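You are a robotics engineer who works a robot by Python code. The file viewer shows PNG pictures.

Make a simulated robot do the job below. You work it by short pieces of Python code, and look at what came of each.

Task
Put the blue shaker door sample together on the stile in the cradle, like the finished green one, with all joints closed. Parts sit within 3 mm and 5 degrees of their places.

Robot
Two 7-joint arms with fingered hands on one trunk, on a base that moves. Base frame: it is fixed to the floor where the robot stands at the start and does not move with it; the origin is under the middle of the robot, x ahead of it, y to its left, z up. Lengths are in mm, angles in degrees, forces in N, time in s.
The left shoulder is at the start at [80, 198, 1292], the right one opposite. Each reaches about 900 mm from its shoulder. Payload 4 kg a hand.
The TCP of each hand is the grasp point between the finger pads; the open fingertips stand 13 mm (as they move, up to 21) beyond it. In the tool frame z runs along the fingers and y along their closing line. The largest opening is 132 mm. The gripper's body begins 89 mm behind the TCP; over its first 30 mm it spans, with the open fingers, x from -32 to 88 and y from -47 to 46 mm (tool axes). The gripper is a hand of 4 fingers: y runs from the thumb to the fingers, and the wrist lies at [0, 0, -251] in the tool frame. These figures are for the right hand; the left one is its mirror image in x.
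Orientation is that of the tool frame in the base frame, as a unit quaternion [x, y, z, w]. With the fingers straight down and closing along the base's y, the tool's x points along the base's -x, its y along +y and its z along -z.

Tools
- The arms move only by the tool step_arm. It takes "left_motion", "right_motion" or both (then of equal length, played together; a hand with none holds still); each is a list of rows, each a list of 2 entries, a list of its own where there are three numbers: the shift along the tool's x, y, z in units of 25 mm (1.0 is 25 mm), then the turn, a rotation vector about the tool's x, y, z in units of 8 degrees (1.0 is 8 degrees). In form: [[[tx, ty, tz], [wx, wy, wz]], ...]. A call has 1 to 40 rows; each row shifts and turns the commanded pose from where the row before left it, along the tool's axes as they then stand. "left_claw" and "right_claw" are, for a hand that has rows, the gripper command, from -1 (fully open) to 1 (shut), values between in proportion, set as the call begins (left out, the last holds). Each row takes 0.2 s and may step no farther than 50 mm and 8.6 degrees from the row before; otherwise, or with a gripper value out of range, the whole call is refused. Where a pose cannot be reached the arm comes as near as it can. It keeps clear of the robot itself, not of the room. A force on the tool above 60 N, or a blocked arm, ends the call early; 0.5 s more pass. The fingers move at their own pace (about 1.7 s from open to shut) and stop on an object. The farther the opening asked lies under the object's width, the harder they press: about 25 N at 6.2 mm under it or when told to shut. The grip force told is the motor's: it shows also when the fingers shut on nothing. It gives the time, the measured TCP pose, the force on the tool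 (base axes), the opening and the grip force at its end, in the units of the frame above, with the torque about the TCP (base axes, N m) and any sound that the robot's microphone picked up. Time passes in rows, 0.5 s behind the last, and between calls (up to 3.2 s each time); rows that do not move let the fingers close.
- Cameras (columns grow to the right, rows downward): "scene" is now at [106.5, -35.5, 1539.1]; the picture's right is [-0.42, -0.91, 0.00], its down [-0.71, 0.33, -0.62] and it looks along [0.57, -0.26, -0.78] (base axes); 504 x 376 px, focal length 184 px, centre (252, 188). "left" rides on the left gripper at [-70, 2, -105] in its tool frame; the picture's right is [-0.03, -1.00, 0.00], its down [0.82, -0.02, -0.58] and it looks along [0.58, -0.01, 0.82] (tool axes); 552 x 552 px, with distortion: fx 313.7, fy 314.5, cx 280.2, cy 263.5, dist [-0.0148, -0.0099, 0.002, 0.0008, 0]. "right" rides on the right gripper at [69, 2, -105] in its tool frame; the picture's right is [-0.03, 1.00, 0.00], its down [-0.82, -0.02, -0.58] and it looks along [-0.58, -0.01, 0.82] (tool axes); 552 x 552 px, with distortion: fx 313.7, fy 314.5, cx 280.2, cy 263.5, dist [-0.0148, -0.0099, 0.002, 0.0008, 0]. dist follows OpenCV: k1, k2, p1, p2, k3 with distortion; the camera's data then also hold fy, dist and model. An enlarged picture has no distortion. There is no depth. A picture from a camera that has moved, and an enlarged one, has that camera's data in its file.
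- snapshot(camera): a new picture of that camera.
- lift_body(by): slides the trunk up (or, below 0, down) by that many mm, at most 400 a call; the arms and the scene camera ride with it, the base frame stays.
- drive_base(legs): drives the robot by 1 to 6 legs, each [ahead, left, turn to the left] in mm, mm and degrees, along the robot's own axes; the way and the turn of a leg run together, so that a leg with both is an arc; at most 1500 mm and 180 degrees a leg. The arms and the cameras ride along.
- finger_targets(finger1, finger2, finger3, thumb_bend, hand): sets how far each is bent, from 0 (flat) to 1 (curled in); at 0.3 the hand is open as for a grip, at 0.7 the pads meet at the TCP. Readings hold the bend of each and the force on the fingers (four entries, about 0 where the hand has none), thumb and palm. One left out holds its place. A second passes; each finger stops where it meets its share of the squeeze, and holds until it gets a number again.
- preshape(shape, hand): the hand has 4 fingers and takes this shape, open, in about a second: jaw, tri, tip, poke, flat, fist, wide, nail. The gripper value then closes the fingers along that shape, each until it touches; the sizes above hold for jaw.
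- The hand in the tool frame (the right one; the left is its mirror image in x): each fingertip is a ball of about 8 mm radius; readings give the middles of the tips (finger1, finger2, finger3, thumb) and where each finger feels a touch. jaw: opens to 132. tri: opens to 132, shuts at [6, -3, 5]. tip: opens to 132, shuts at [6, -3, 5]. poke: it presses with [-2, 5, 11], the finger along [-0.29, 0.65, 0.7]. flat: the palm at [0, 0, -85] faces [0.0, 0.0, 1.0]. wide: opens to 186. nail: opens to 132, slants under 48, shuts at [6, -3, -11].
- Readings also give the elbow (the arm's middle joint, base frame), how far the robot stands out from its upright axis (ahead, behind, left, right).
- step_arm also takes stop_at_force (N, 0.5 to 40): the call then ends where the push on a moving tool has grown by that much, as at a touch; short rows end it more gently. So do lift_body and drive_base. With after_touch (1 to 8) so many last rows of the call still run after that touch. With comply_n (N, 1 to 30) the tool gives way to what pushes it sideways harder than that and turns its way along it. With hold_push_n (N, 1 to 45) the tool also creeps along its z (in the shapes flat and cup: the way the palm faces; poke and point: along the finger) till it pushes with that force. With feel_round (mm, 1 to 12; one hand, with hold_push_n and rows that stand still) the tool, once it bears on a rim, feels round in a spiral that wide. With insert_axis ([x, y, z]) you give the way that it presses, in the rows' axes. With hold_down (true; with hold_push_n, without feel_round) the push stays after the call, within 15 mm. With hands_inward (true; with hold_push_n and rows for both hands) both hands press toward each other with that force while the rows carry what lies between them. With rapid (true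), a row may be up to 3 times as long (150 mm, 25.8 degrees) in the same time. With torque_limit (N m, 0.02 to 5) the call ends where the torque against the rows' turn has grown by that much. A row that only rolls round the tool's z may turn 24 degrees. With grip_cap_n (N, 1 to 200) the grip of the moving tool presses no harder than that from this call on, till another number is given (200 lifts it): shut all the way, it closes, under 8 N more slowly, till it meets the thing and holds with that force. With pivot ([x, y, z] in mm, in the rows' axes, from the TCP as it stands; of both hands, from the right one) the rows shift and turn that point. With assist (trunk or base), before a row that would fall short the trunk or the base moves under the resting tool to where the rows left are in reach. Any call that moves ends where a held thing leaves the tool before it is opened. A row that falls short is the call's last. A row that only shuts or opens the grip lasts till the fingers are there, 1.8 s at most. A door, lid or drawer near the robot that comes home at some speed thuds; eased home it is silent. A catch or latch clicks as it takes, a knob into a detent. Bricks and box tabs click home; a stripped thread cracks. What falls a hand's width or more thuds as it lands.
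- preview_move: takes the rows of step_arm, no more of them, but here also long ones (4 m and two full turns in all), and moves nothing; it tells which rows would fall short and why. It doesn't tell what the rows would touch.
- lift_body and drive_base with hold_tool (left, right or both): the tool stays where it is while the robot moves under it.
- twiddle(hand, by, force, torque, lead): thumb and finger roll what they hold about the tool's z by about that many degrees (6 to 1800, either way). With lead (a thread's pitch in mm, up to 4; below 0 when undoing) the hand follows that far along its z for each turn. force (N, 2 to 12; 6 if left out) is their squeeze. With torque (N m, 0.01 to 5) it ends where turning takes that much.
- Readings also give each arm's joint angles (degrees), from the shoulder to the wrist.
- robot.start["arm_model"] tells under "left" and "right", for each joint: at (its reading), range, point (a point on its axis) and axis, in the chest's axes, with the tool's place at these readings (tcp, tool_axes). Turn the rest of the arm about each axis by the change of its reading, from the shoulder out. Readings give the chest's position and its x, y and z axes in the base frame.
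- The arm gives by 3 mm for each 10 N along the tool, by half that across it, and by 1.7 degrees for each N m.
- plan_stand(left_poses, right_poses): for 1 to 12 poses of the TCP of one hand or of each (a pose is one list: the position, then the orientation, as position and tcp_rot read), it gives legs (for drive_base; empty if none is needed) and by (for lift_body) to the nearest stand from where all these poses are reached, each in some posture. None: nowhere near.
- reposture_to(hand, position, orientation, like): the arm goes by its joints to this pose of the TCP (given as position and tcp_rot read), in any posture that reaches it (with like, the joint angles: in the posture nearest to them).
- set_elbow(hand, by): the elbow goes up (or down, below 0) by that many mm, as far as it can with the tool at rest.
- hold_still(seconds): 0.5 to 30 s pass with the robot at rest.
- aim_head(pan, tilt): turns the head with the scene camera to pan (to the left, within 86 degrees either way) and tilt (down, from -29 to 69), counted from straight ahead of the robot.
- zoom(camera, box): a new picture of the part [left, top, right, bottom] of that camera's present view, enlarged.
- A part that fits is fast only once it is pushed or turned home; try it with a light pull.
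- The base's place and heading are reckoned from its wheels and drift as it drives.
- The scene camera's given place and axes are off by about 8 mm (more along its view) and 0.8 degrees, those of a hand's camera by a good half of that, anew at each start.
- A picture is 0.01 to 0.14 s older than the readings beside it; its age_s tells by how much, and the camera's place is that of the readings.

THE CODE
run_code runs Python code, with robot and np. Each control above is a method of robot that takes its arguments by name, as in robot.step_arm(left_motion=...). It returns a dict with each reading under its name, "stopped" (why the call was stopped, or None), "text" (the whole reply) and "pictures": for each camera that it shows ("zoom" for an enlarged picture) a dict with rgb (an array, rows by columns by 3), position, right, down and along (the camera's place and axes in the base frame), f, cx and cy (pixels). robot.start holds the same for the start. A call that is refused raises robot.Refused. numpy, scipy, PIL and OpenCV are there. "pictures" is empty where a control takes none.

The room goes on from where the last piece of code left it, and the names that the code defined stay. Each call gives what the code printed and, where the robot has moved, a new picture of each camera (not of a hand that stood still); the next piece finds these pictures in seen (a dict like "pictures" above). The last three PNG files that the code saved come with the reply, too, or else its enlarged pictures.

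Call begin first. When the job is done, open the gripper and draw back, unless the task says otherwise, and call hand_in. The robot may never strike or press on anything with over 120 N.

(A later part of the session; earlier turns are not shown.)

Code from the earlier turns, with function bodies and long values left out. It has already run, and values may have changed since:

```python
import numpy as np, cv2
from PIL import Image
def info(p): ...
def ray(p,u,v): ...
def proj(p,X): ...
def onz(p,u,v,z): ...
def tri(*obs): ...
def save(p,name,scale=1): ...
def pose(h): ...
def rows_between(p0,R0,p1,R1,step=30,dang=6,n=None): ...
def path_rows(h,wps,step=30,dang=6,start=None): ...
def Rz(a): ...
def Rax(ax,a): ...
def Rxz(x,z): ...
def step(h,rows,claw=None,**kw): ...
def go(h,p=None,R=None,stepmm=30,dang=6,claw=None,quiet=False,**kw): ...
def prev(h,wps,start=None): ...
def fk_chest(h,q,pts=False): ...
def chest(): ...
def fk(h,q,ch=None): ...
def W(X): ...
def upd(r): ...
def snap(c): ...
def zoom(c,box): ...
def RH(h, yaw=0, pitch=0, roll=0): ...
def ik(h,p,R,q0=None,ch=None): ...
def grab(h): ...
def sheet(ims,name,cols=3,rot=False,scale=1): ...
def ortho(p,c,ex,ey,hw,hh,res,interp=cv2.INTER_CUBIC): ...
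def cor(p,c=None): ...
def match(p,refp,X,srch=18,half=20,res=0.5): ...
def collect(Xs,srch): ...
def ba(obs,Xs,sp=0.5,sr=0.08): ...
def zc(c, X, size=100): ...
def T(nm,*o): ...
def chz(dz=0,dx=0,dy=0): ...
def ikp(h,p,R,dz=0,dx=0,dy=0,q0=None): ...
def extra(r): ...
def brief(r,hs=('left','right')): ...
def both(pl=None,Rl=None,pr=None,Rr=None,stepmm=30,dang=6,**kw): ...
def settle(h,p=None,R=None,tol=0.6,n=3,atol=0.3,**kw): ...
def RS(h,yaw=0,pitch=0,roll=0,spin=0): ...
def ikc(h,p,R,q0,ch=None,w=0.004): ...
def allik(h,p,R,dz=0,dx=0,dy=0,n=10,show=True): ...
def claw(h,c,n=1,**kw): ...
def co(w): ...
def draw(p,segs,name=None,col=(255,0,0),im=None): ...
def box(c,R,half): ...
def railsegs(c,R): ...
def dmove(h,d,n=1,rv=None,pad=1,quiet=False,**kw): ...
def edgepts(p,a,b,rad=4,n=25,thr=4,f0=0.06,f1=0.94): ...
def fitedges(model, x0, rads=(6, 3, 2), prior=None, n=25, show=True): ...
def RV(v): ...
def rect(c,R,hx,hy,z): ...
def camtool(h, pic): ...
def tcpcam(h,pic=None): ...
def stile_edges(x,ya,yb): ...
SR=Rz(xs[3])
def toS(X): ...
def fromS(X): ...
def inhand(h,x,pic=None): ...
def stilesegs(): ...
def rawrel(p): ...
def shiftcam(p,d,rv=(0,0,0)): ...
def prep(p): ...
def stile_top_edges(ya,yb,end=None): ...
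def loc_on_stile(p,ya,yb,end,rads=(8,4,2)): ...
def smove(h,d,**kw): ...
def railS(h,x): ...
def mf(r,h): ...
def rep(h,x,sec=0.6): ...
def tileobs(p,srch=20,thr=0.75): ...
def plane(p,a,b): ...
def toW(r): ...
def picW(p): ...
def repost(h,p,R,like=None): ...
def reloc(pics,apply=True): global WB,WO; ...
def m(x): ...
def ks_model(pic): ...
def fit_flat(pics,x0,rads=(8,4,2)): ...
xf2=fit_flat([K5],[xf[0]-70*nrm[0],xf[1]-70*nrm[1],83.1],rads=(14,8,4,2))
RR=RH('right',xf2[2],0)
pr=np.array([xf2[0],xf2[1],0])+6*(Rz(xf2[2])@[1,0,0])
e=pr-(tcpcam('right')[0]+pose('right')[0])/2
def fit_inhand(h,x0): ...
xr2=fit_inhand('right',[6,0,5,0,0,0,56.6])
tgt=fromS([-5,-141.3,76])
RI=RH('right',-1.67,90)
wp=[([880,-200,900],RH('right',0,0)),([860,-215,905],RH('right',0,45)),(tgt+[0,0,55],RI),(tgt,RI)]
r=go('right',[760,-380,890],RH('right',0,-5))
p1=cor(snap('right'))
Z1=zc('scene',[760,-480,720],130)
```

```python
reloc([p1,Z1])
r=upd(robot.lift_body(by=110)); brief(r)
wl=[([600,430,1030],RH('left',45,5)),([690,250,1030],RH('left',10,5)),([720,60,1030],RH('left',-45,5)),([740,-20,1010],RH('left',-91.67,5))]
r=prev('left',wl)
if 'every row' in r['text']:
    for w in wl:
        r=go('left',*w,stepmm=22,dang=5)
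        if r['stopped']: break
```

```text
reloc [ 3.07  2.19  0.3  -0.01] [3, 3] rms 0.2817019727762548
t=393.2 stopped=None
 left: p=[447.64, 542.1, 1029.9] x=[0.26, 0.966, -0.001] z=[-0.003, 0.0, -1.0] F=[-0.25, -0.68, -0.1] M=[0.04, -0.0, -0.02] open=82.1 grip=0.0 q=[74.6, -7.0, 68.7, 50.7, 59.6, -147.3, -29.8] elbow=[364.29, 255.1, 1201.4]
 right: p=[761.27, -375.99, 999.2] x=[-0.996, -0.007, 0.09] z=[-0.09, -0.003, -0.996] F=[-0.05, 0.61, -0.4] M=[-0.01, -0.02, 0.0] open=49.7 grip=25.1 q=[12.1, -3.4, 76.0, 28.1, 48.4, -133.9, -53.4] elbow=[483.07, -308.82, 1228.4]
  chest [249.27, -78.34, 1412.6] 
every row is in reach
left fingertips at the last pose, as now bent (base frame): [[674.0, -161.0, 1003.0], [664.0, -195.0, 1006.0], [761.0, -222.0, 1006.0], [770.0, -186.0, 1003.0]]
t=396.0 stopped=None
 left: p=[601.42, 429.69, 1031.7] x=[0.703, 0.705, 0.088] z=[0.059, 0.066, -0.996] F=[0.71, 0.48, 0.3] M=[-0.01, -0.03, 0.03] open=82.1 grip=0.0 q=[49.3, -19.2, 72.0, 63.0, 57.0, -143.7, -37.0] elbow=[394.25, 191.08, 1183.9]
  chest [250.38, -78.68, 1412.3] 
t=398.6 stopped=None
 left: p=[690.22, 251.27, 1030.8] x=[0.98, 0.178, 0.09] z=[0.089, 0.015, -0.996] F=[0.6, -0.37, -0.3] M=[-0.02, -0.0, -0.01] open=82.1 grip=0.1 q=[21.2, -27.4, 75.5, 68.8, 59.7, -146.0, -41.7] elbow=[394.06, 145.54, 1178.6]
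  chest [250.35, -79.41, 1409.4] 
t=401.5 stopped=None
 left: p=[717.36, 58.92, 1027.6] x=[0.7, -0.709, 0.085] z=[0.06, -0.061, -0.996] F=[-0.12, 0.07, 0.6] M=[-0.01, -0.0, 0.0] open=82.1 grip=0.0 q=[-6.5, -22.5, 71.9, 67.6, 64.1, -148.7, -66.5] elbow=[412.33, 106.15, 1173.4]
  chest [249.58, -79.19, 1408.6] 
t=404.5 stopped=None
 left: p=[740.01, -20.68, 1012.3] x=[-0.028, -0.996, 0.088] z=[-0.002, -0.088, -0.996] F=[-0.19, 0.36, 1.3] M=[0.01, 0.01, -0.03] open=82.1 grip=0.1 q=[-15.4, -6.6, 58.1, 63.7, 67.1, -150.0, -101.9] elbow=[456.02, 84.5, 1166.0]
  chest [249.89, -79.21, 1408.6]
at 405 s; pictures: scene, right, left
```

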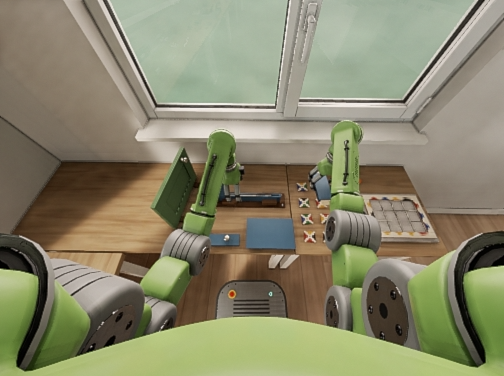

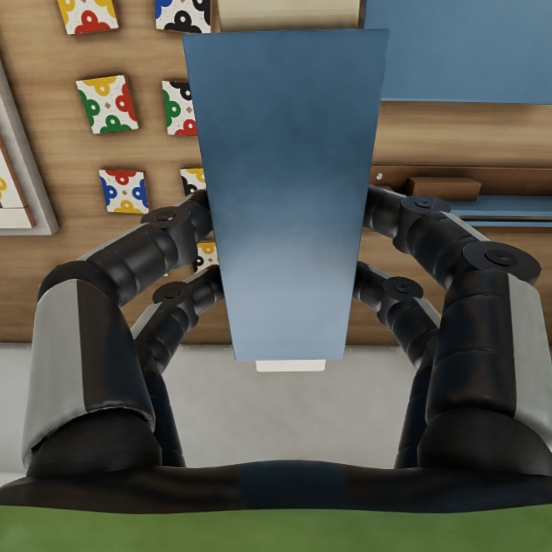

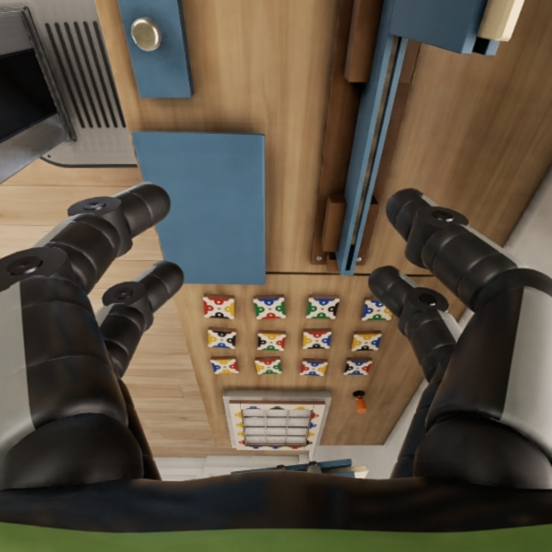

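```python
claw('left',-1)
r=go('left',[841,-60,1020],RH('left',-91.67,5),stepmm=20)
r=upd(robot.lift_body(by=-70)); brief(r); upd(robot.hold_still(seconds=0.5))
pa=zc('left',[770,-480,720],260); pb=cor(snap('left'))
reloc([pa],False); reloc([pb],False)
I1=zc('left',[839,-170,779],180); loc_on_stile(I1,-168,-20,-1)
# tool pose that stands the rail upright
RAILR=SR@np.array([[0,0,1],[0,1,0],[-1,0,0.]])
RI=RAILR@RV(xr2[3:6]).T; cR=fromS([0,-141.3,70]); PI=cR-RI@xr2[:3]; print(PI,RI)
wp=[([780,-290,915],RH('right',0,30)),([790,-230,915],RH('right',0,60)),(PI+[-30,0,55],RI),(PI+[0,0,50],RI),(PI,RI)]
prev('right',wp)
```

```text
left claw -1 open 131.8 grip 0.0 tips [[-18.4, 73.5, 5.0], [17.6, 73.9, 4.7], [17.7, -73.6, 4.2], [-18.9, -73.8, 4.6]] ff [0.0, 0.0, 0.1, 0.0, 0.1, 0.0] None 
t=407.5 stopped=None
 left: p=[842.17, -60.88, 1019.0] x=[-0.027, -0.995, 0.093] z=[-0.003, -0.093, -0.996] F=[-0.36, -0.19, 0.3] M=[-0.01, -0.02, 0.04] open=131.8 grip=0.0 q=[-16.5, 23.9, 37.6, 47.2, 56.6, -136.3, -111.9] elbow=[550.46, 51.89, 1211.0]
  chest [251.27, -80.22, 1408.9] 
t=408.8 stopped=None
 left: p=[841.58, -58.04, 950.2] x=[-0.027, -0.995, 0.092] z=[-0.0, -0.092, -0.996] F=[-0.22, 0.46, -0.5] M=[-0.0, 0.02, 0.0] open=131.8 grip=0.0 q=[-16.6, 24.1, 36.5, 48.4, 56.9, -136.8, -111.5] elbow=[550.98, 50.17, 1136.3]
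 right: p=[761.8, -377.31, 930.5] x=[-0.996, -0.007, 0.09] z=[-0.09, -0.001, -0.996] F=[-0.53, 0.49, -0.8] M=[0.03, -0.03, -0.02] open=49.6 grip=25.0 q=[12.1, -4.0, 77.1, 28.1, 48.9, -134.5, -53.0] elbow=[479.36, -308.8, 1160.1]
  chest [250.52, -80.09, 1341.1] 
reloc [ 1.39  0.58 -0.24  0.1 ] [12] rms 0.10444450314910886
reloc [ 1.31  0.49 -0.26  0.12] [12] rms 0.12922240401762905
fit [ 2.56 -3.81 -3.13  0.03 -0.01 -0.2 ] med res px 0.17 n [25, 25, 24, 21, 25, 25]
[ 834.38 -216.66  855.47] [[ 0.01  0.02  1.  ]
 [-0.01  1.   -0.02]
 [-1.   -0.01  0.01]]
every row is in reach
right fingertips at the last pose, as now bent (base frame): [[774.0, -373.0, 838.0], [774.0, -373.0, 874.0], [757.0, -436.0, 875.0], [758.0, -436.0, 838.0]]
at 409 s; pictures: scene, right, left, 495_zoom.png, 498_zoom.png
```

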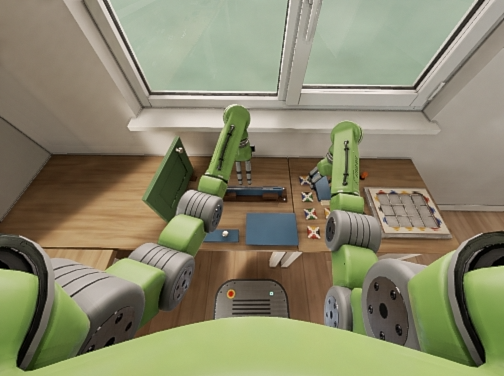

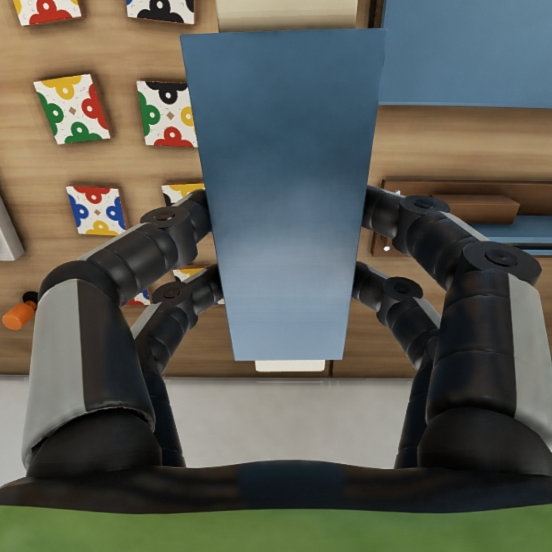

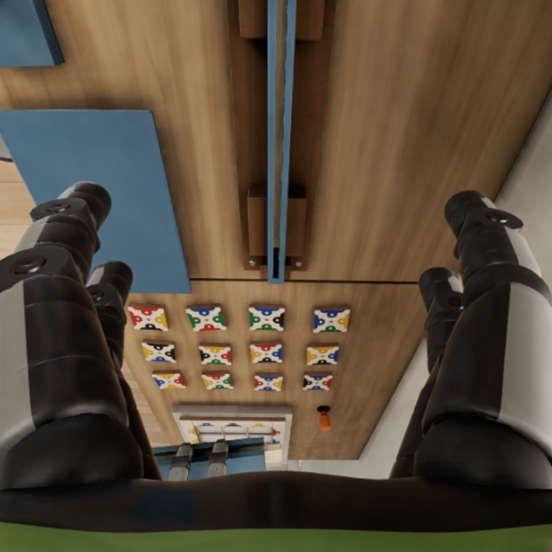

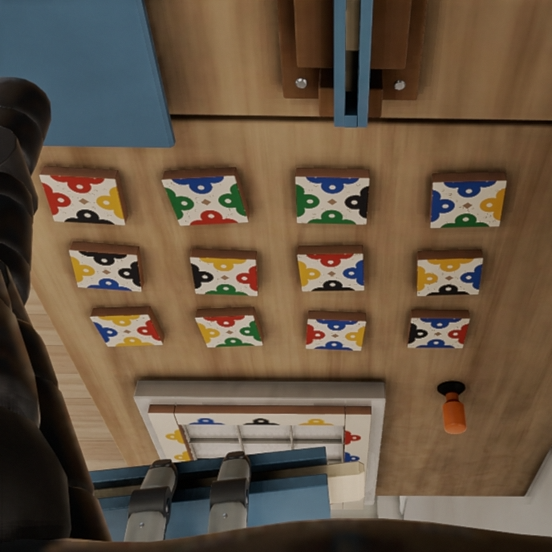

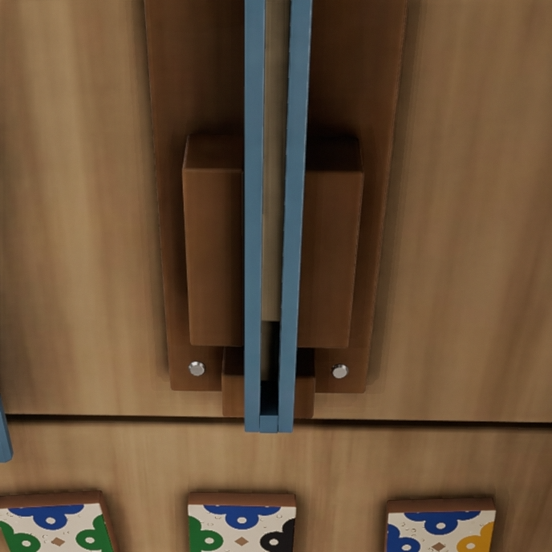

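```python
reloc([pa,pb])
wp=[([780,-290,915],RH('right',0,30)),([790,-230,915],RH('right',0,60)),(PI+[-30,0,55],RI),(PI+[0,0,45],RI)]
for w in wp:
    r=go('right',*w,stepmm=18,dang=4)
    if r['stopped']: break
upd(robot.hold_still(seconds=1))
def look_right_rail(size=170):
    I=zc('left',[839,-200,830],size); Ic=loc_on_stile(I,-168,-90,-1); c,Rr=railS('right',xr2); print('rail centre S',toS(c),'tip',toS(c+90*Rr[:,0]))
    draw(Ic,railsegs(c,Rr)+stile_top_edges(-168,-90,-1),'a.png'); save(np.array(Image.open('a.png'))[::-1,::-1],'a.png',1.6); return Ic
Ic=look_right_rail()
```

```text
reloc [ 1.37  0.63 -0.25  0.19] [12, 12] rms 0.11461327335999268
t=412.7 stopped=None
 right: p=[779.5, -289.76, 915.3] x=[-0.866, 0.001, -0.5] z=[0.5, -0.002, -0.866] F=[-0.43, 0.51, -0.5] M=[-0.02, 0.04, -0.01] open=49.6 grip=24.9 q=[2.0, -38.5, 72.2, 71.5, 27.5, -89.4, -66.2] elbow=[346.25, -276.01, 1090.6]
  chest [253.35, -77.29, 1341.8] 
t=414.7 stopped=None
 right: p=[789.87, -227.94, 914.8] x=[-0.501, 0.004, -0.865] z=[0.865, -0.003, -0.501] F=[0.22, -0.05, -1.3] M=[-0.0, -0.04, 0.0] open=49.6 grip=25.0 q=[-11.4, -45.0, 53.0, 85.2, -6.5, -40.4, -59.9] elbow=[270.35, -286.7, 1064.0]
  chest [253.01, -77.17, 1341.8] 
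t=416.8 stopped=None
 right: p=[805.04, -219.57, 911.2] x=[0.017, -0.01, -1.0] z=[1.0, -0.014, 0.017] F=[-0.25, -0.68, -0.1] M=[-0.03, 0.03, 0.01] open=49.5 grip=24.8 q=[-15.6, -13.0, -6.2, 97.3, -122.3, -23.8, 45.3] elbow=[270.65, -287.96, 1005.2]
  chest [253.4, -77.07, 1341.8] 
t=417.6 stopped=None
 right: p=[834.58, -216.7, 900.5] x=[0.007, -0.009, -1.0] z=[1.0, -0.024, 0.007] F=[0.01, 0.82, -0.9] M=[-0.02, 0.01, 0.02] open=49.5 grip=25.2 q=[-14.8, -7.8, -6.5, 91.5, -123.2, -23.8, 46.4] elbow=[299.37, -282.93, 1000.2]
  chest [254.47, -76.82, 1340.8] 
fit [-0.72 -5.53 -3.33 -0.01  0.01 -0.01] med res px 0.21 n [24, 25, 23, 17, 5, 23]
rail centre S [  -1.7  -141.66  115.82] tip [  -1.94 -141.82   25.82]
at 419 s; pictures: scene, right, a.png
```

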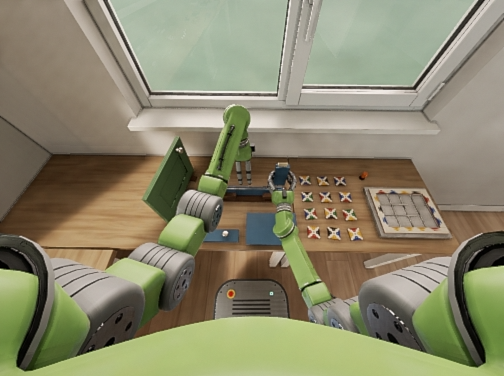

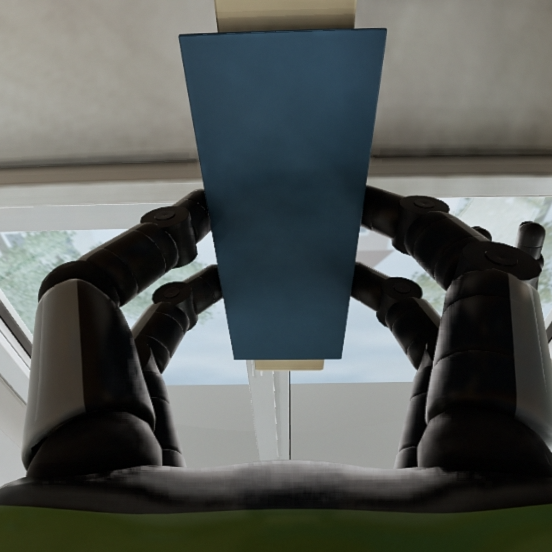

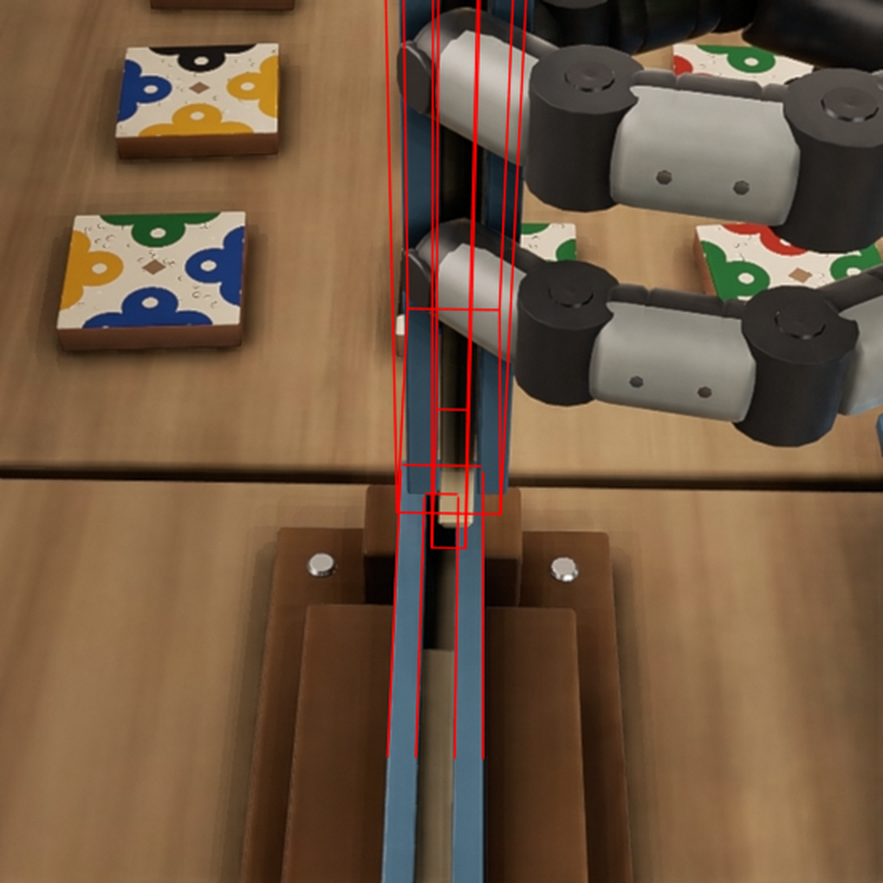

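```python
def locx(p,ya,yb):
    prep(p); E=stile_top_edges(ya,yb,None)[:2]
    x=fitedges(lambda x:[(shiftcam(p,SR@[x[0],0,0]),a,b) for a,b in E],[0],(10,4,3))
    return shiftcam(p,SR@[x[0],0,0])
def look_right_rail(size=140):
    I=zc('left',[839,-195,810],size); Ic=locx(I,-150,-90); c,Rr=railS('right',xr2)
    def E(x):
        cc=c+SR@[x[0],0,x[1]]; P=lambda a,b,d:cc+Rr@np.array([a,b,d])
        return [(P(45,28.3,s*9.35),P(69,28.3,s*9.35)) for s in(-1,1)]+[(P(70,28.3,s*4.5),P(70,28.3,s*9)) for s in(-1,1)]
    x=fitedges(lambda x:[(Ic,a,b) for a,b in E(x)],[-1.0,0],(9,4,3),prior=[3,3])
    cc=c+SR@[x[0],0,x[1]]; print('by readings',toS(c),'seen',toS(cc),'tip',toS(cc+90*Rr[:,0]))
    im=draw(Ic,E(x)+stile_top_edges(-150,-90)); save(im[::-1,::-1],'a.png',1.6); return toS(cc+90*Rr[:,0])
r=smove('right',[2.5,2.5,-12],n=4); upd(robot.hold_still(seconds=0.8)); tip=look_right_rail()
```

```text
d [  2.57   2.43 -12.  ] -> [836.46, -212.55, 888.9] F [0.86, -1.03, -1.5] M [0.03, 0.02, 0.0] None 
fit [-0.79] med res px 0.97 n [22, 24]
fit [-2.64  3.2 ] med res px 0.22 n [25, 24, 25, 20]
by readings [   1.95 -137.55  103.52] seen [  -0.68 -137.55  106.72] tip [  -0.94 -137.59   16.72]
at 420 s; pictures: scene, right, a.png
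```

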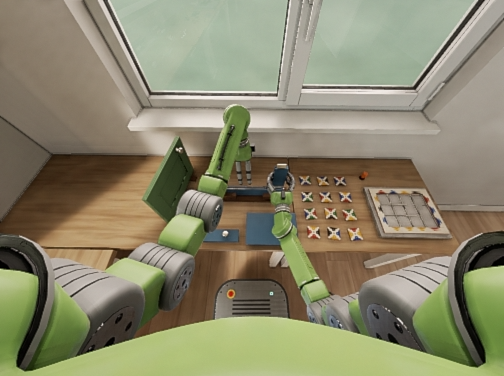

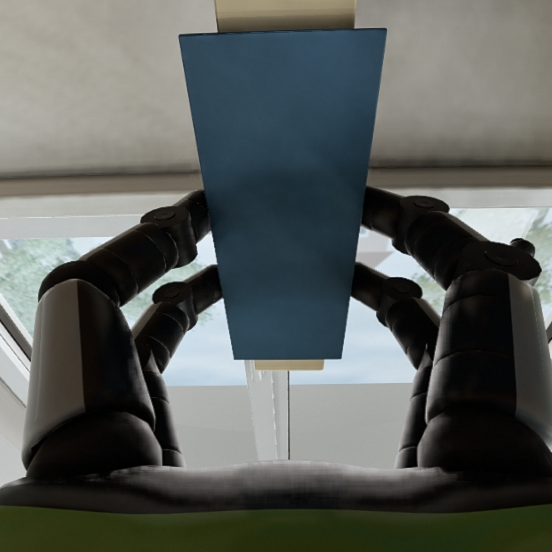

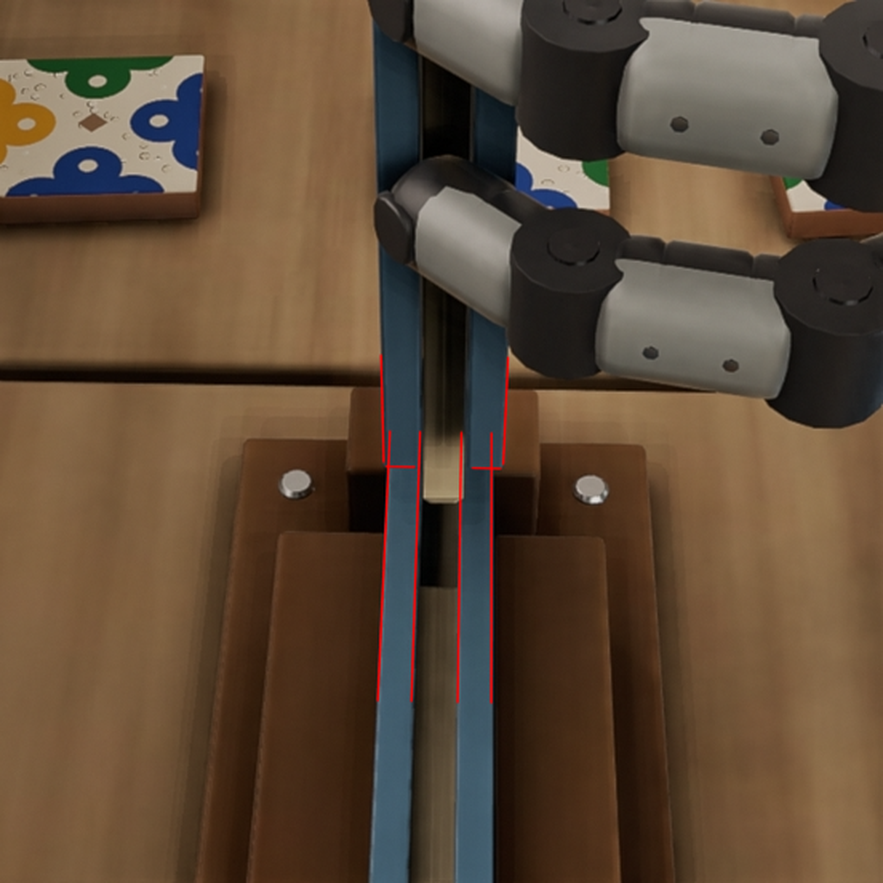

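```python
r=smove('right',[0.8,1.0,-8],n=4); upd(robot.hold_still(seconds=0.6)); tip=look_right_rail()
r=smove('right',[-tip[0]*0.7,0,-12],n=10,stop_at_force=5); rep('right',xr2); tip=look_right_rail()
```

```text
d [ 0.83  0.98 -8.  ] -> [836.71, -211.87, 880.4] F [0.8, -0.32, -1.4] M [-0.02, 0.01, 0.0] None 
fit [-0.8] med res px 0.75 n [18, 18]
fit [-2.13  3.02] med res px 0.26 n [25, 25, 25, 25]
by readings [   2.21 -136.57   94.82] seen [   0.08 -136.57   97.83] tip [  -0.16 -136.73    7.83]
d [  0.11  -0.   -12.  ] -> [837.07, -212.5, 867.4] F [0.05, -0.19, -1.3] M [-0.03, 0.05, -0.01] None 
   centre S [   2.57 -137.17   82.11] F(S) [-0.24  0.35 -1.4 ] M [-0.01, 0.04, 0.0] open 49.5
fit [-0.89] med res px 0.70 n [17, 16]
fit [-2.41  3.61] med res px 0.29 n [25, 23, 25, 22]
by readings [   2.57 -137.17   82.11] seen [   0.15 -137.17   85.72] tip [  -0.24 -137.23   -4.28]
at 425 s; pictures: scene, right, a.png
```

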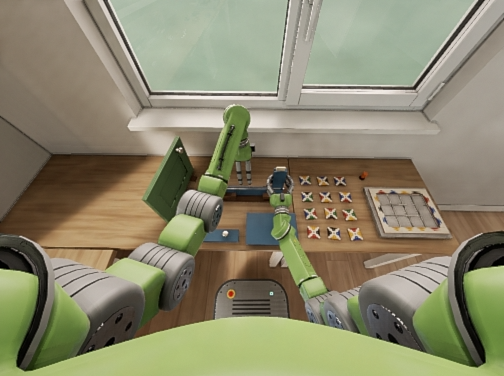

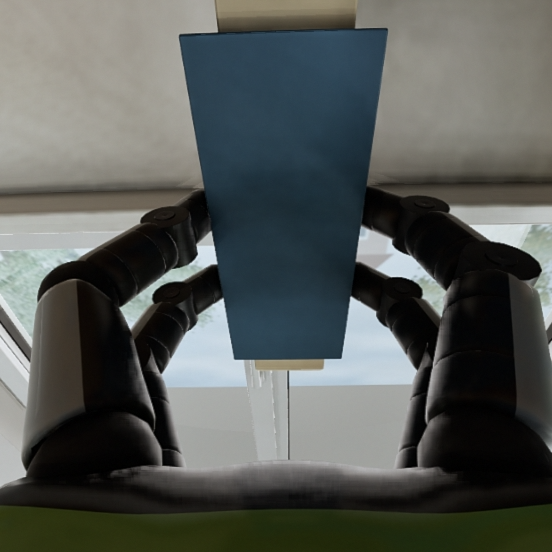

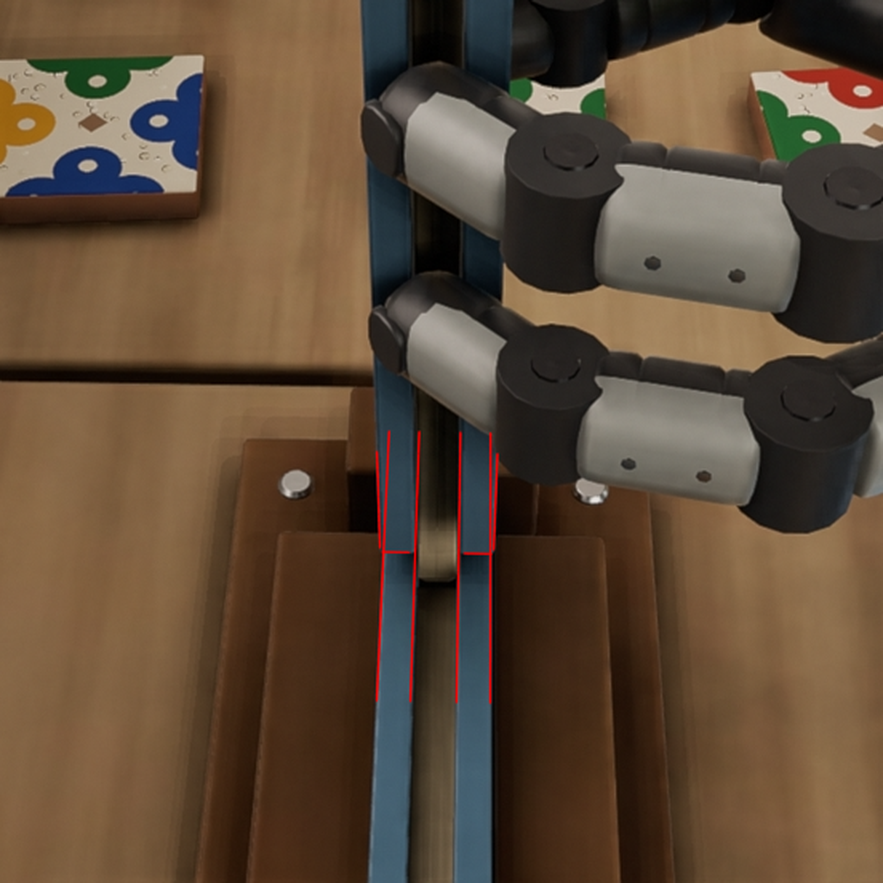

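```python
r=smove('right',[0,-7,0],n=14,stop_at_force=2.5); r=rep('right',xr2)
r=smove('right',[0,1.0,0],n=2); r=rep('right',xr2)
r=smove('right',[0,0,-16],n=16,stop_at_force=10); r=rep('right',xr2)
J1=zoom('right',[150,0,420,135])
```

```text
d [-0.2 -7.   0. ] -> [837.95, -216.61, 868.4] F [-0.09, 1.21, -0.7] M [0.13, 0.02, -0.01] stopped in row 14 (right hand): the force on the tool changed by as much as was asked; the commanded pose now lies on the row's line, as far along as the tool got 
   centre S [   3.53 -141.1    82.91] F(S) [ 0.1   1.6  -1.09] M [0.12, -0.02, -0.02] open 49.5
d [0.03 1.   0.  ] -> [836.31, -216.18, 868.8] F [-0.58, 0.27, -1.2] M [0.01, -0.01, 0.01] None 
   centre S [   1.9  -140.87   83.4 ] F(S) [-0.16  0.07 -0.96] M [0.01, 0.0, -0.01] open 49.5
d [  0.   0. -16.] -> [836.66, -217.23, 854.4] F [-0.84, 0.52, 3.6] M [0.05, 0.02, 0.02] None 
   centre S [   2.3  -141.81   68.93] F(S) [-0.82  0.65  3.39] M [0.08, 0.02, -0.03] open 49.4
at 435 s; pictures: scene, right, 530_zoom.png
```

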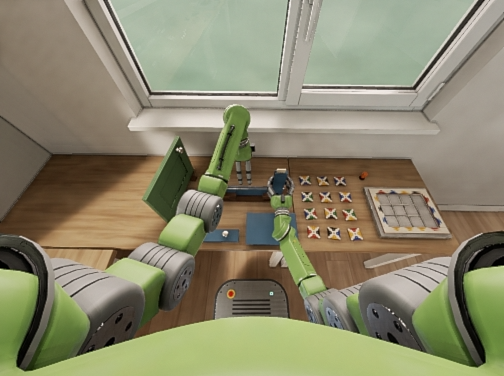

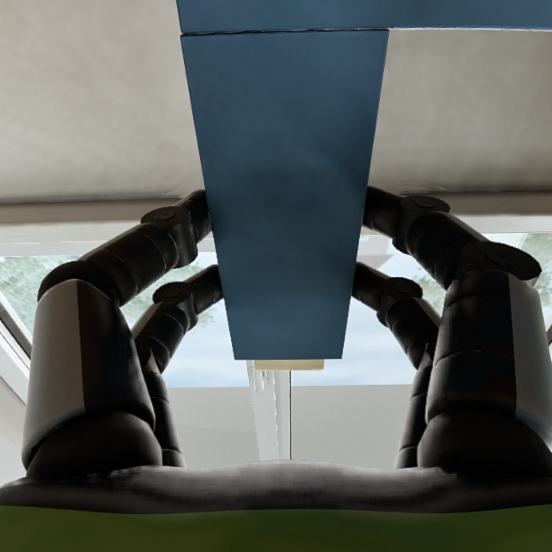

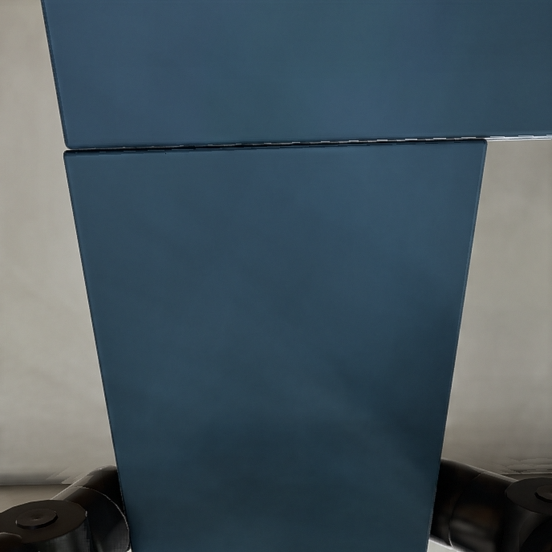

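```python
r=smove('right',[0,0,-6],n=12,stop_at_force=16); r=rep('right',xr2); J1=zoom('right',[150,0,420,135])
r=smove('right',[0.3,0,6],n=4); rep('right',xr2)
claw('right',co(85))
r=smove('right',[-45,0,0],n=6,stop_at_force=5)
r=smove('right',[-50,0,25],n=4); upd(robot.hold_still(seconds=0.5))
I=zc('left',[839,-200,860],330); Ic=locx(I,-110,-40)
im=draw(Ic,railsegs(fromS([0,-141.3,70]),RAILR)); save(im[::-1,::-1],'a.png',1.6)
```

```text
d [ 0.  0. -6.] -> [838.09, -215.45, 853.4] F [-2.96, -0.51, 14.1] M [0.13, 0.05, 0.01] None 
   centre S [   3.71 -139.98   67.95] F(S) [-2.56 -0.36 14.45] M [0.16, 0.07, 0.04] open 49.4
d [ 0.3  -0.01  6.  ] -> [838.42, -215.57, 853.8] F [-1.47, 0.98, 4.9] M [0.08, 0.07, 0.01] None 
   centre S [   3.99 -140.1    68.32] F(S) [-1.36  0.44  3.95] M [0.09, 0.02, 0.01] open 49.4
right claw -0.29 open 83.8 grip 0.0 tips [[17.5, 50.2, 5.6], [-17.2, 51.1, 4.4], [-18.2, -50.3, 5.2], [18.6, -49.9, 4.7]] ff [0.0, 0.0, 0.0, 0.0, 0.0, 0.0] None 
d [-44.98   1.31   0.  ] -> [792.77, -216.03, 852.1] F [0.56, 0.24, -0.7] M [-0.01, -0.02, 0.0] None 
d [-49.98   1.45  25.  ] -> [742.33, -212.39, 878.2] F [0.54, 0.33, 0.0] M [-0.0, 0.01, 0.03] None 
fit [-1.24] med res px 0.48 n [25, 25]
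at 448 s; pictures: scene, right, a.png
```

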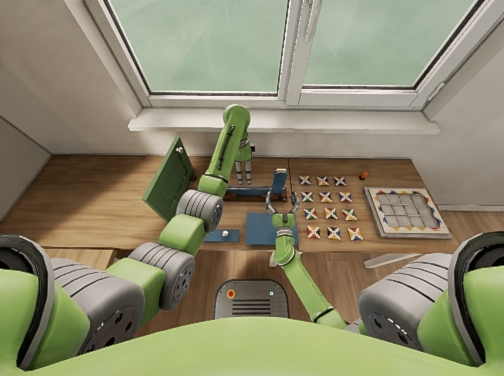

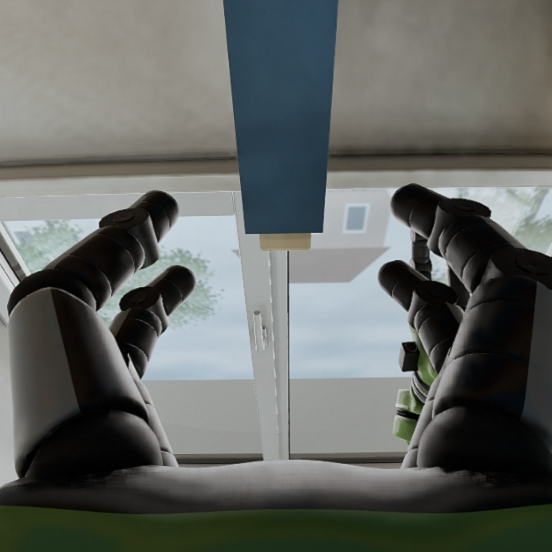

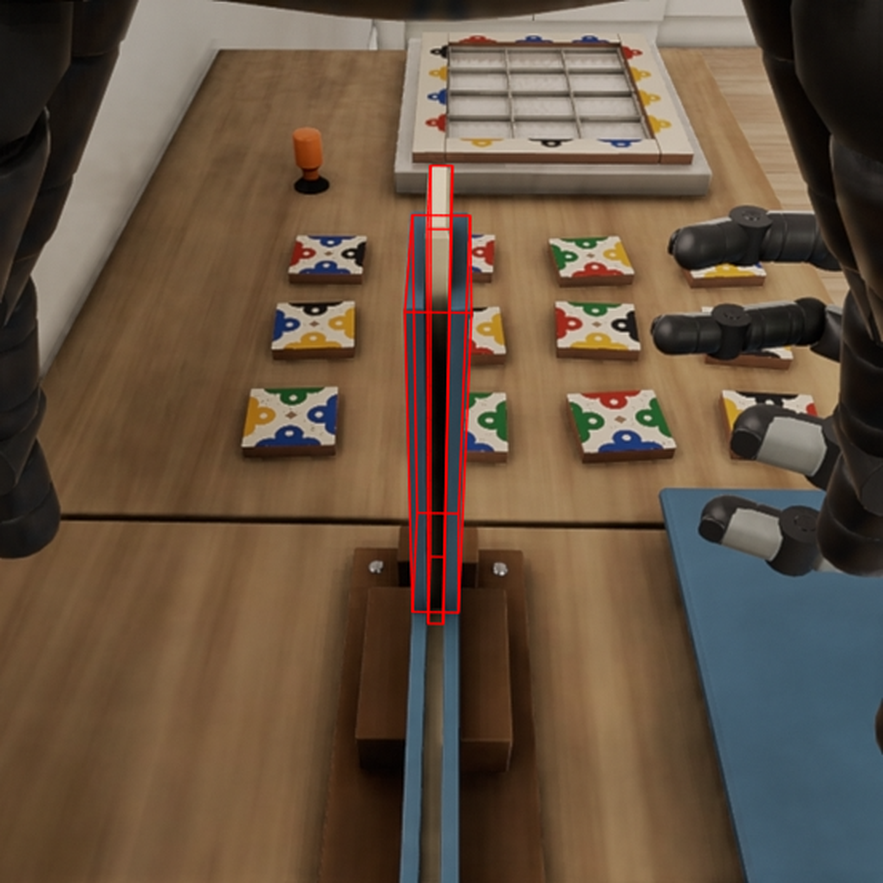

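```python
r=go('left',[740,-40,985],RH('left',-91,5),stepmm=20); r=go('left',[700,90,985],RH('left',-60,15),stepmm=20)
wp=[([710,-205,890],RH('right',0,60)),([690,-190,880],RH('right',0,20)),([670,-178,860],RH('right',-1.7,-12))]
r=prev('right',wp)
if 'every row' in r['text']:
    for w in wp:
        r=go('right',*w,stepmm=18,dang=4)
        if r['stopped']: break
claw('right',-1); upd(robot.hold_still(seconds=0.5)); P1=prep(cor(snap('right'))); P2=zc('left',[645,-178,738],260)
```

```text
t=450.1 stopped=None
 left: p=[738.43, -41.29, 984.7] x=[-0.019, -0.996, 0.084] z=[-0.004, -0.084, -0.996] F=[0.05, 0.63, -0.3] M=[-0.01, 0.02, 0.02] open=131.8 grip=0.1 q=[-18.5, -9.8, 74.5, 51.1, 68.4, -151.8, -96.6] elbow=[461.97, 74.65, 1133.5]
  chest [251.49, -76.4, 1341.4] 
t=452.1 stopped=None
 left: p=[698.21, 91.7, 988.7] x=[0.485, -0.834, 0.263] z=[0.131, -0.228, -0.965] F=[0.39, -0.32, 0.1] M=[-0.02, 0.04, -0.02] open=131.8 grip=0.1 q=[5.4, -37.0, 84.5, 69.6, 70.1, -142.0, -93.3] elbow=[378.38, 124.32, 1125.5]
  chest [250.09, -75.71, 1345.3] 
every row is in reach
right fingertips at the last pose, as now bent (base frame): [[603.0, -276.0, 857.0], [637.0, -284.0, 850.0], [611.0, -382.0, 849.0], [576.0, -372.0, 857.0]]
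t=454.1 stopped=None
 right: p=[709.93, -205.05, 888.4] x=[-0.497, 0.003, -0.868] z=[0.868, 0.003, -0.497] F=[-0.68, -0.16, -0.3] M=[-0.02, -0.01, -0.02] open=83.9 grip=0.0 q=[-23.4, -34.8, 11.4, 116.4, -20.0, -45.8, -40.4] elbow=[208.31, -326.05, 1034.1]
  chest [250.84, -76.25, 1340.3] 
t=456.8 stopped=None
 right: p=[690.67, -189.92, 880.6] x=[-0.941, 0.004, -0.339] z=[0.339, -0.002, -0.941] F=[0.92, 0.02, -0.6] M=[-0.02, -0.03, 0.03] open=83.9 grip=0.2 q=[-17.5, -24.2, 33.5, 104.4, 32.9, -116.0, -35.6] elbow=[322.54, -277.48, 1026.8]
  chest [250.88, -76.85, 1340.9] 
t=459.2 stopped=None
 right: p=[670.6, -178.28, 859.5] x=[-0.978, 0.024, 0.207] z=[-0.207, 0.004, -0.978] F=[-0.77, 0.23, -0.5] M=[-0.02, 0.03, 0.0] open=83.9 grip=0.2 q=[-14.1, -12.5, 51.8, 64.2, 68.0, -153.5, -9.1] elbow=[423.27, -251.98, 1071.0]
  chest [251.07, -76.81, 1340.9] 
right claw -1 open 131.6 grip 0.1 tips [[17.6, 73.9, 4.6], [-17.8, 74.5, 5.4], [-18.2, -74.0, 6.2], [19.5, -74.3, 4.9]] ff [0.1, 0.0, 0.0, 0.1, 0.0, 0.0] None
at 461 s; pictures: scene, right, left, 554_zoom.png
```

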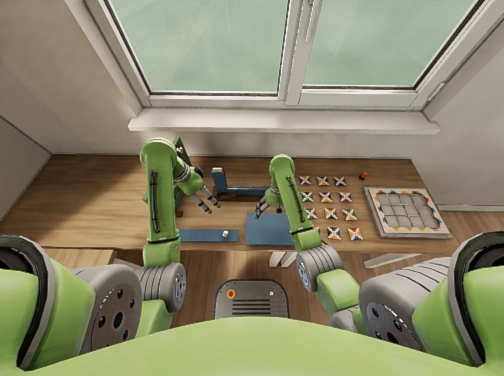

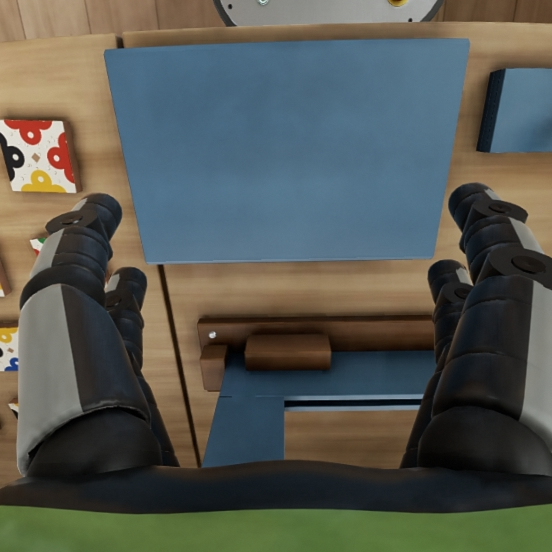

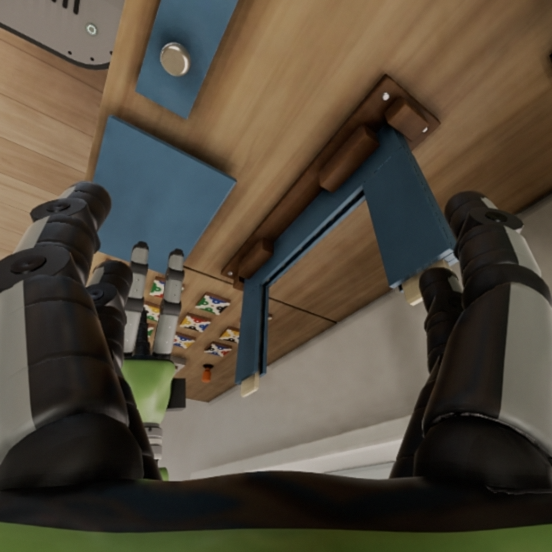

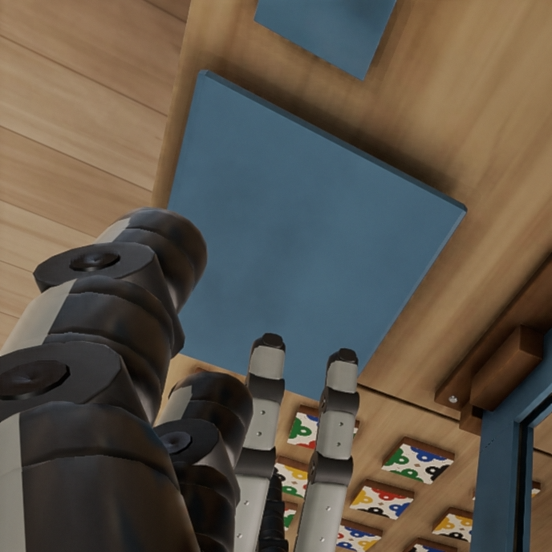

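```python
def m(x): return [(P1,a,b) for a,b in rect([x[0],x[1],738],Rz(x[2]),x[3]/2,x[4]/2,2.7)]
xp=fitedges(m,[642,-178,-1.5,157,239],rads=(10,5,2)); draw(P1,[(a,b) for _,a,b in m(xp)],'a.png')
print('desk edge',onz(P1,130,31,709.5),onz(P1,440,22,709.5))
npn=Rz(xp[2])@np.array([1,0,0.]); RP=RH('right',xp[2],0)
pp=np.array([xp[0],xp[1],743])+npn*(xp[3]/2+8+5+18); print(pp)
claw('right',co(110))
r=prev('right',[(pp+[0,0,40],RP),(pp,RP),(pp-42*npn,RP)])
if 'every row' in r['text']:
    r=go('right',pp+[0,0,35],RP,stepmm=15,dang=4)
```

```text
fit [ 642.75 -175.94   -1.69  163.72  240.87] med res px 0.14 n [24, 25, 24, 23]
desk edge [ 549.32 -286.01  709.5 ] [556.49 -61.54 709.5 ]
[ 755.56 -179.27  743.  ]
right claw -0.67 open 102.2 grip 0.0 tips [[18.1, 61.8, 5.3], [-18.5, 62.0, 5.5], [-18.1, -61.7, 6.1], [19.5, -62.7, 4.8]] ff [0.1, 0.0, 0.1, 0.0, 0.0, 0.0] None 
every row is in reach
right fingertips at the last pose, as now bent (base frame): [[649.0, -274.0, 738.0], [683.0, -282.0, 738.0], [650.0, -404.0, 737.0], [614.0, -394.0, 738.0]]
t=464.5 stopped=None
 right: p=[753.54, -181.53, 777.3] x=[-0.999, 0.031, 0.004] z=[-0.004, -0.0, -1.0] F=[0.07, -0.29, 0.2] M=[0.03, 0.01, 0.03] open=108.8 grip=0.0 q=[-12.9, 4.2, 26.4, 62.6, 38.0, -114.6, -37.9] elbow=[454.83, -248.53, 1046.1]
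  chest [252.05, -76.57, 1342.6]
at 464 s; pictures: scene, right, a.png
```

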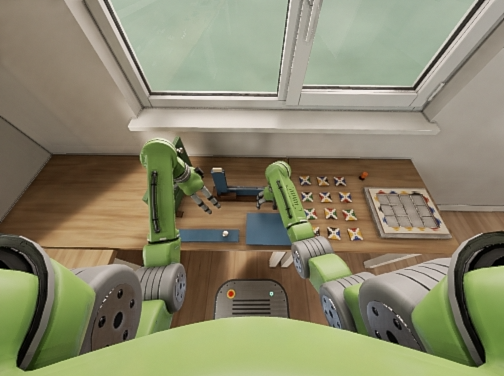

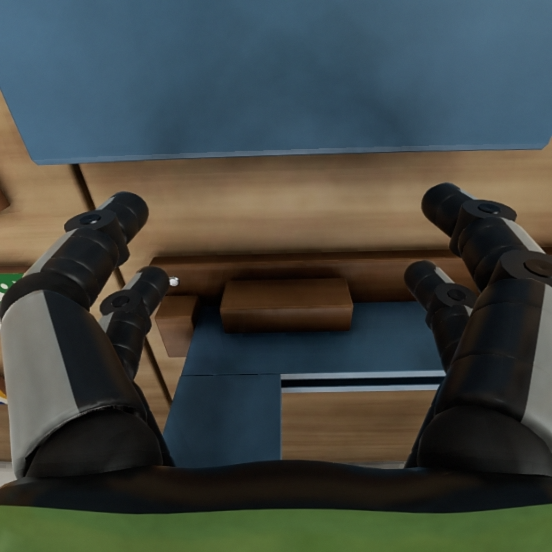

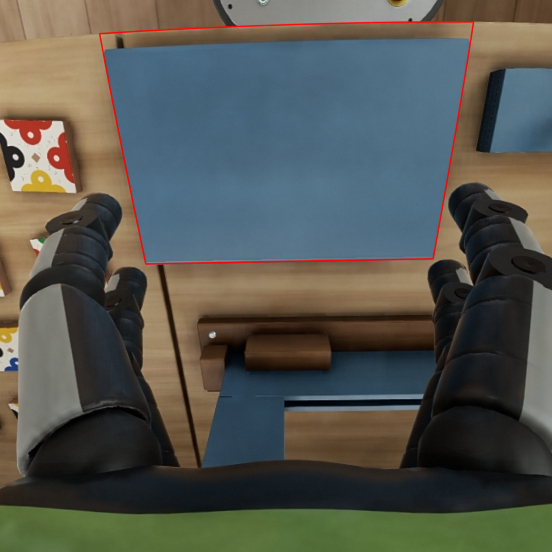

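```python
def m(x): return [(P1,a,b) for a,b in rect([x[0],x[1],738],Rz(x[2]),x[3]/2,x[4]/2,2.7)]
xp=fitedges(m,[646.6,-176,-1.69,156,240.9],rads=(4,3,2))
r=go('right',pp,RP,stepmm=2.5,stop_at_force=3)
if not r['stopped']:
    r=dmove('right',-43*npn,n=22,stop_at_force=6)
    r=upd(robot.hold_still(seconds=0.5)); print(r['right_finger forces'],mf(r,'right'))
    r=dmove('right',8*npn,n=2); r=dmove('right',[0,0,50],n=4)
    r=go('right',[650,-178,860],RH('right',-1.7,-12),stepmm=15,dang=4); claw('right',-1); upd(robot.hold_still(seconds=0.5)); P1=prep(cor(snap('right')))
    P2=zc('left',[610,-178,738],260)
```

```text
fit [ 647.32 -176.08   -1.69  154.58  240.88] med res px 0.09 n [25, 25, 25, 25]
t=467.7 stopped=None
 right: p=[755.96, -177.45, 743.8] x=[-0.999, 0.033, -0.002] z=[0.002, 0.0, -1.0] F=[0.02, -0.1, 0.0] M=[-0.01, -0.01, -0.01] open=108.8 grip=0.0 q=[-13.3, 7.2, 21.5, 58.9, 33.5, -105.9, -41.9] elbow=[457.34, -245.67, 1043.7]
  chest [251.85, -76.62, 1342.6] 
d [-42.98   1.27  -0.  ] -> [711.09, -175.15, 744.2] F [-0.41, 0.0, 0.0] M [0.01, -0.01, 0.0] None 
[0.5, 0.0, 0.0, 0.0, 0.1, 0.0] [ 0.81 -0.27  0.74]
d [ 8.   -0.24  0.  ] -> [721.48, -176.05, 743.2] F [0.15, 0.24, 0.3] M [-0.01, -0.03, 0.04] None 
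d [ 0  0 50] -> [720.57, -175.24, 793.0] F [-0.02, 0.1, 0.0] M [0.0, -0.02, 0.02] None 
t=477.2 stopped=None
 right: p=[649.12, -180.04, 860.9] x=[-0.978, 0.029, 0.206] z=[-0.206, 0.003, -0.978] F=[0.68, 0.58, -0.9] M=[-0.01, 0.01, 0.01] open=109.6 grip=0.0 q=[-14.9, -19.3, 57.7, 64.5, 66.4, -151.6, -9.8] elbow=[402.56, -254.38, 1076.6]
  chest [250.8, -75.23, 1342.6] 
right claw -1 open 131.6 grip 0.0 tips [[18.0, 73.8, 5.3], [-18.8, 74.2, 4.3], [-17.8, -74.3, 4.7], [18.5, -74.1, 5.4]] ff [0.0, 0.0, 0.1, 0.0, 0.1, 0.0] None
at 479 s; pictures: scene, right, 570_zoom.png
```

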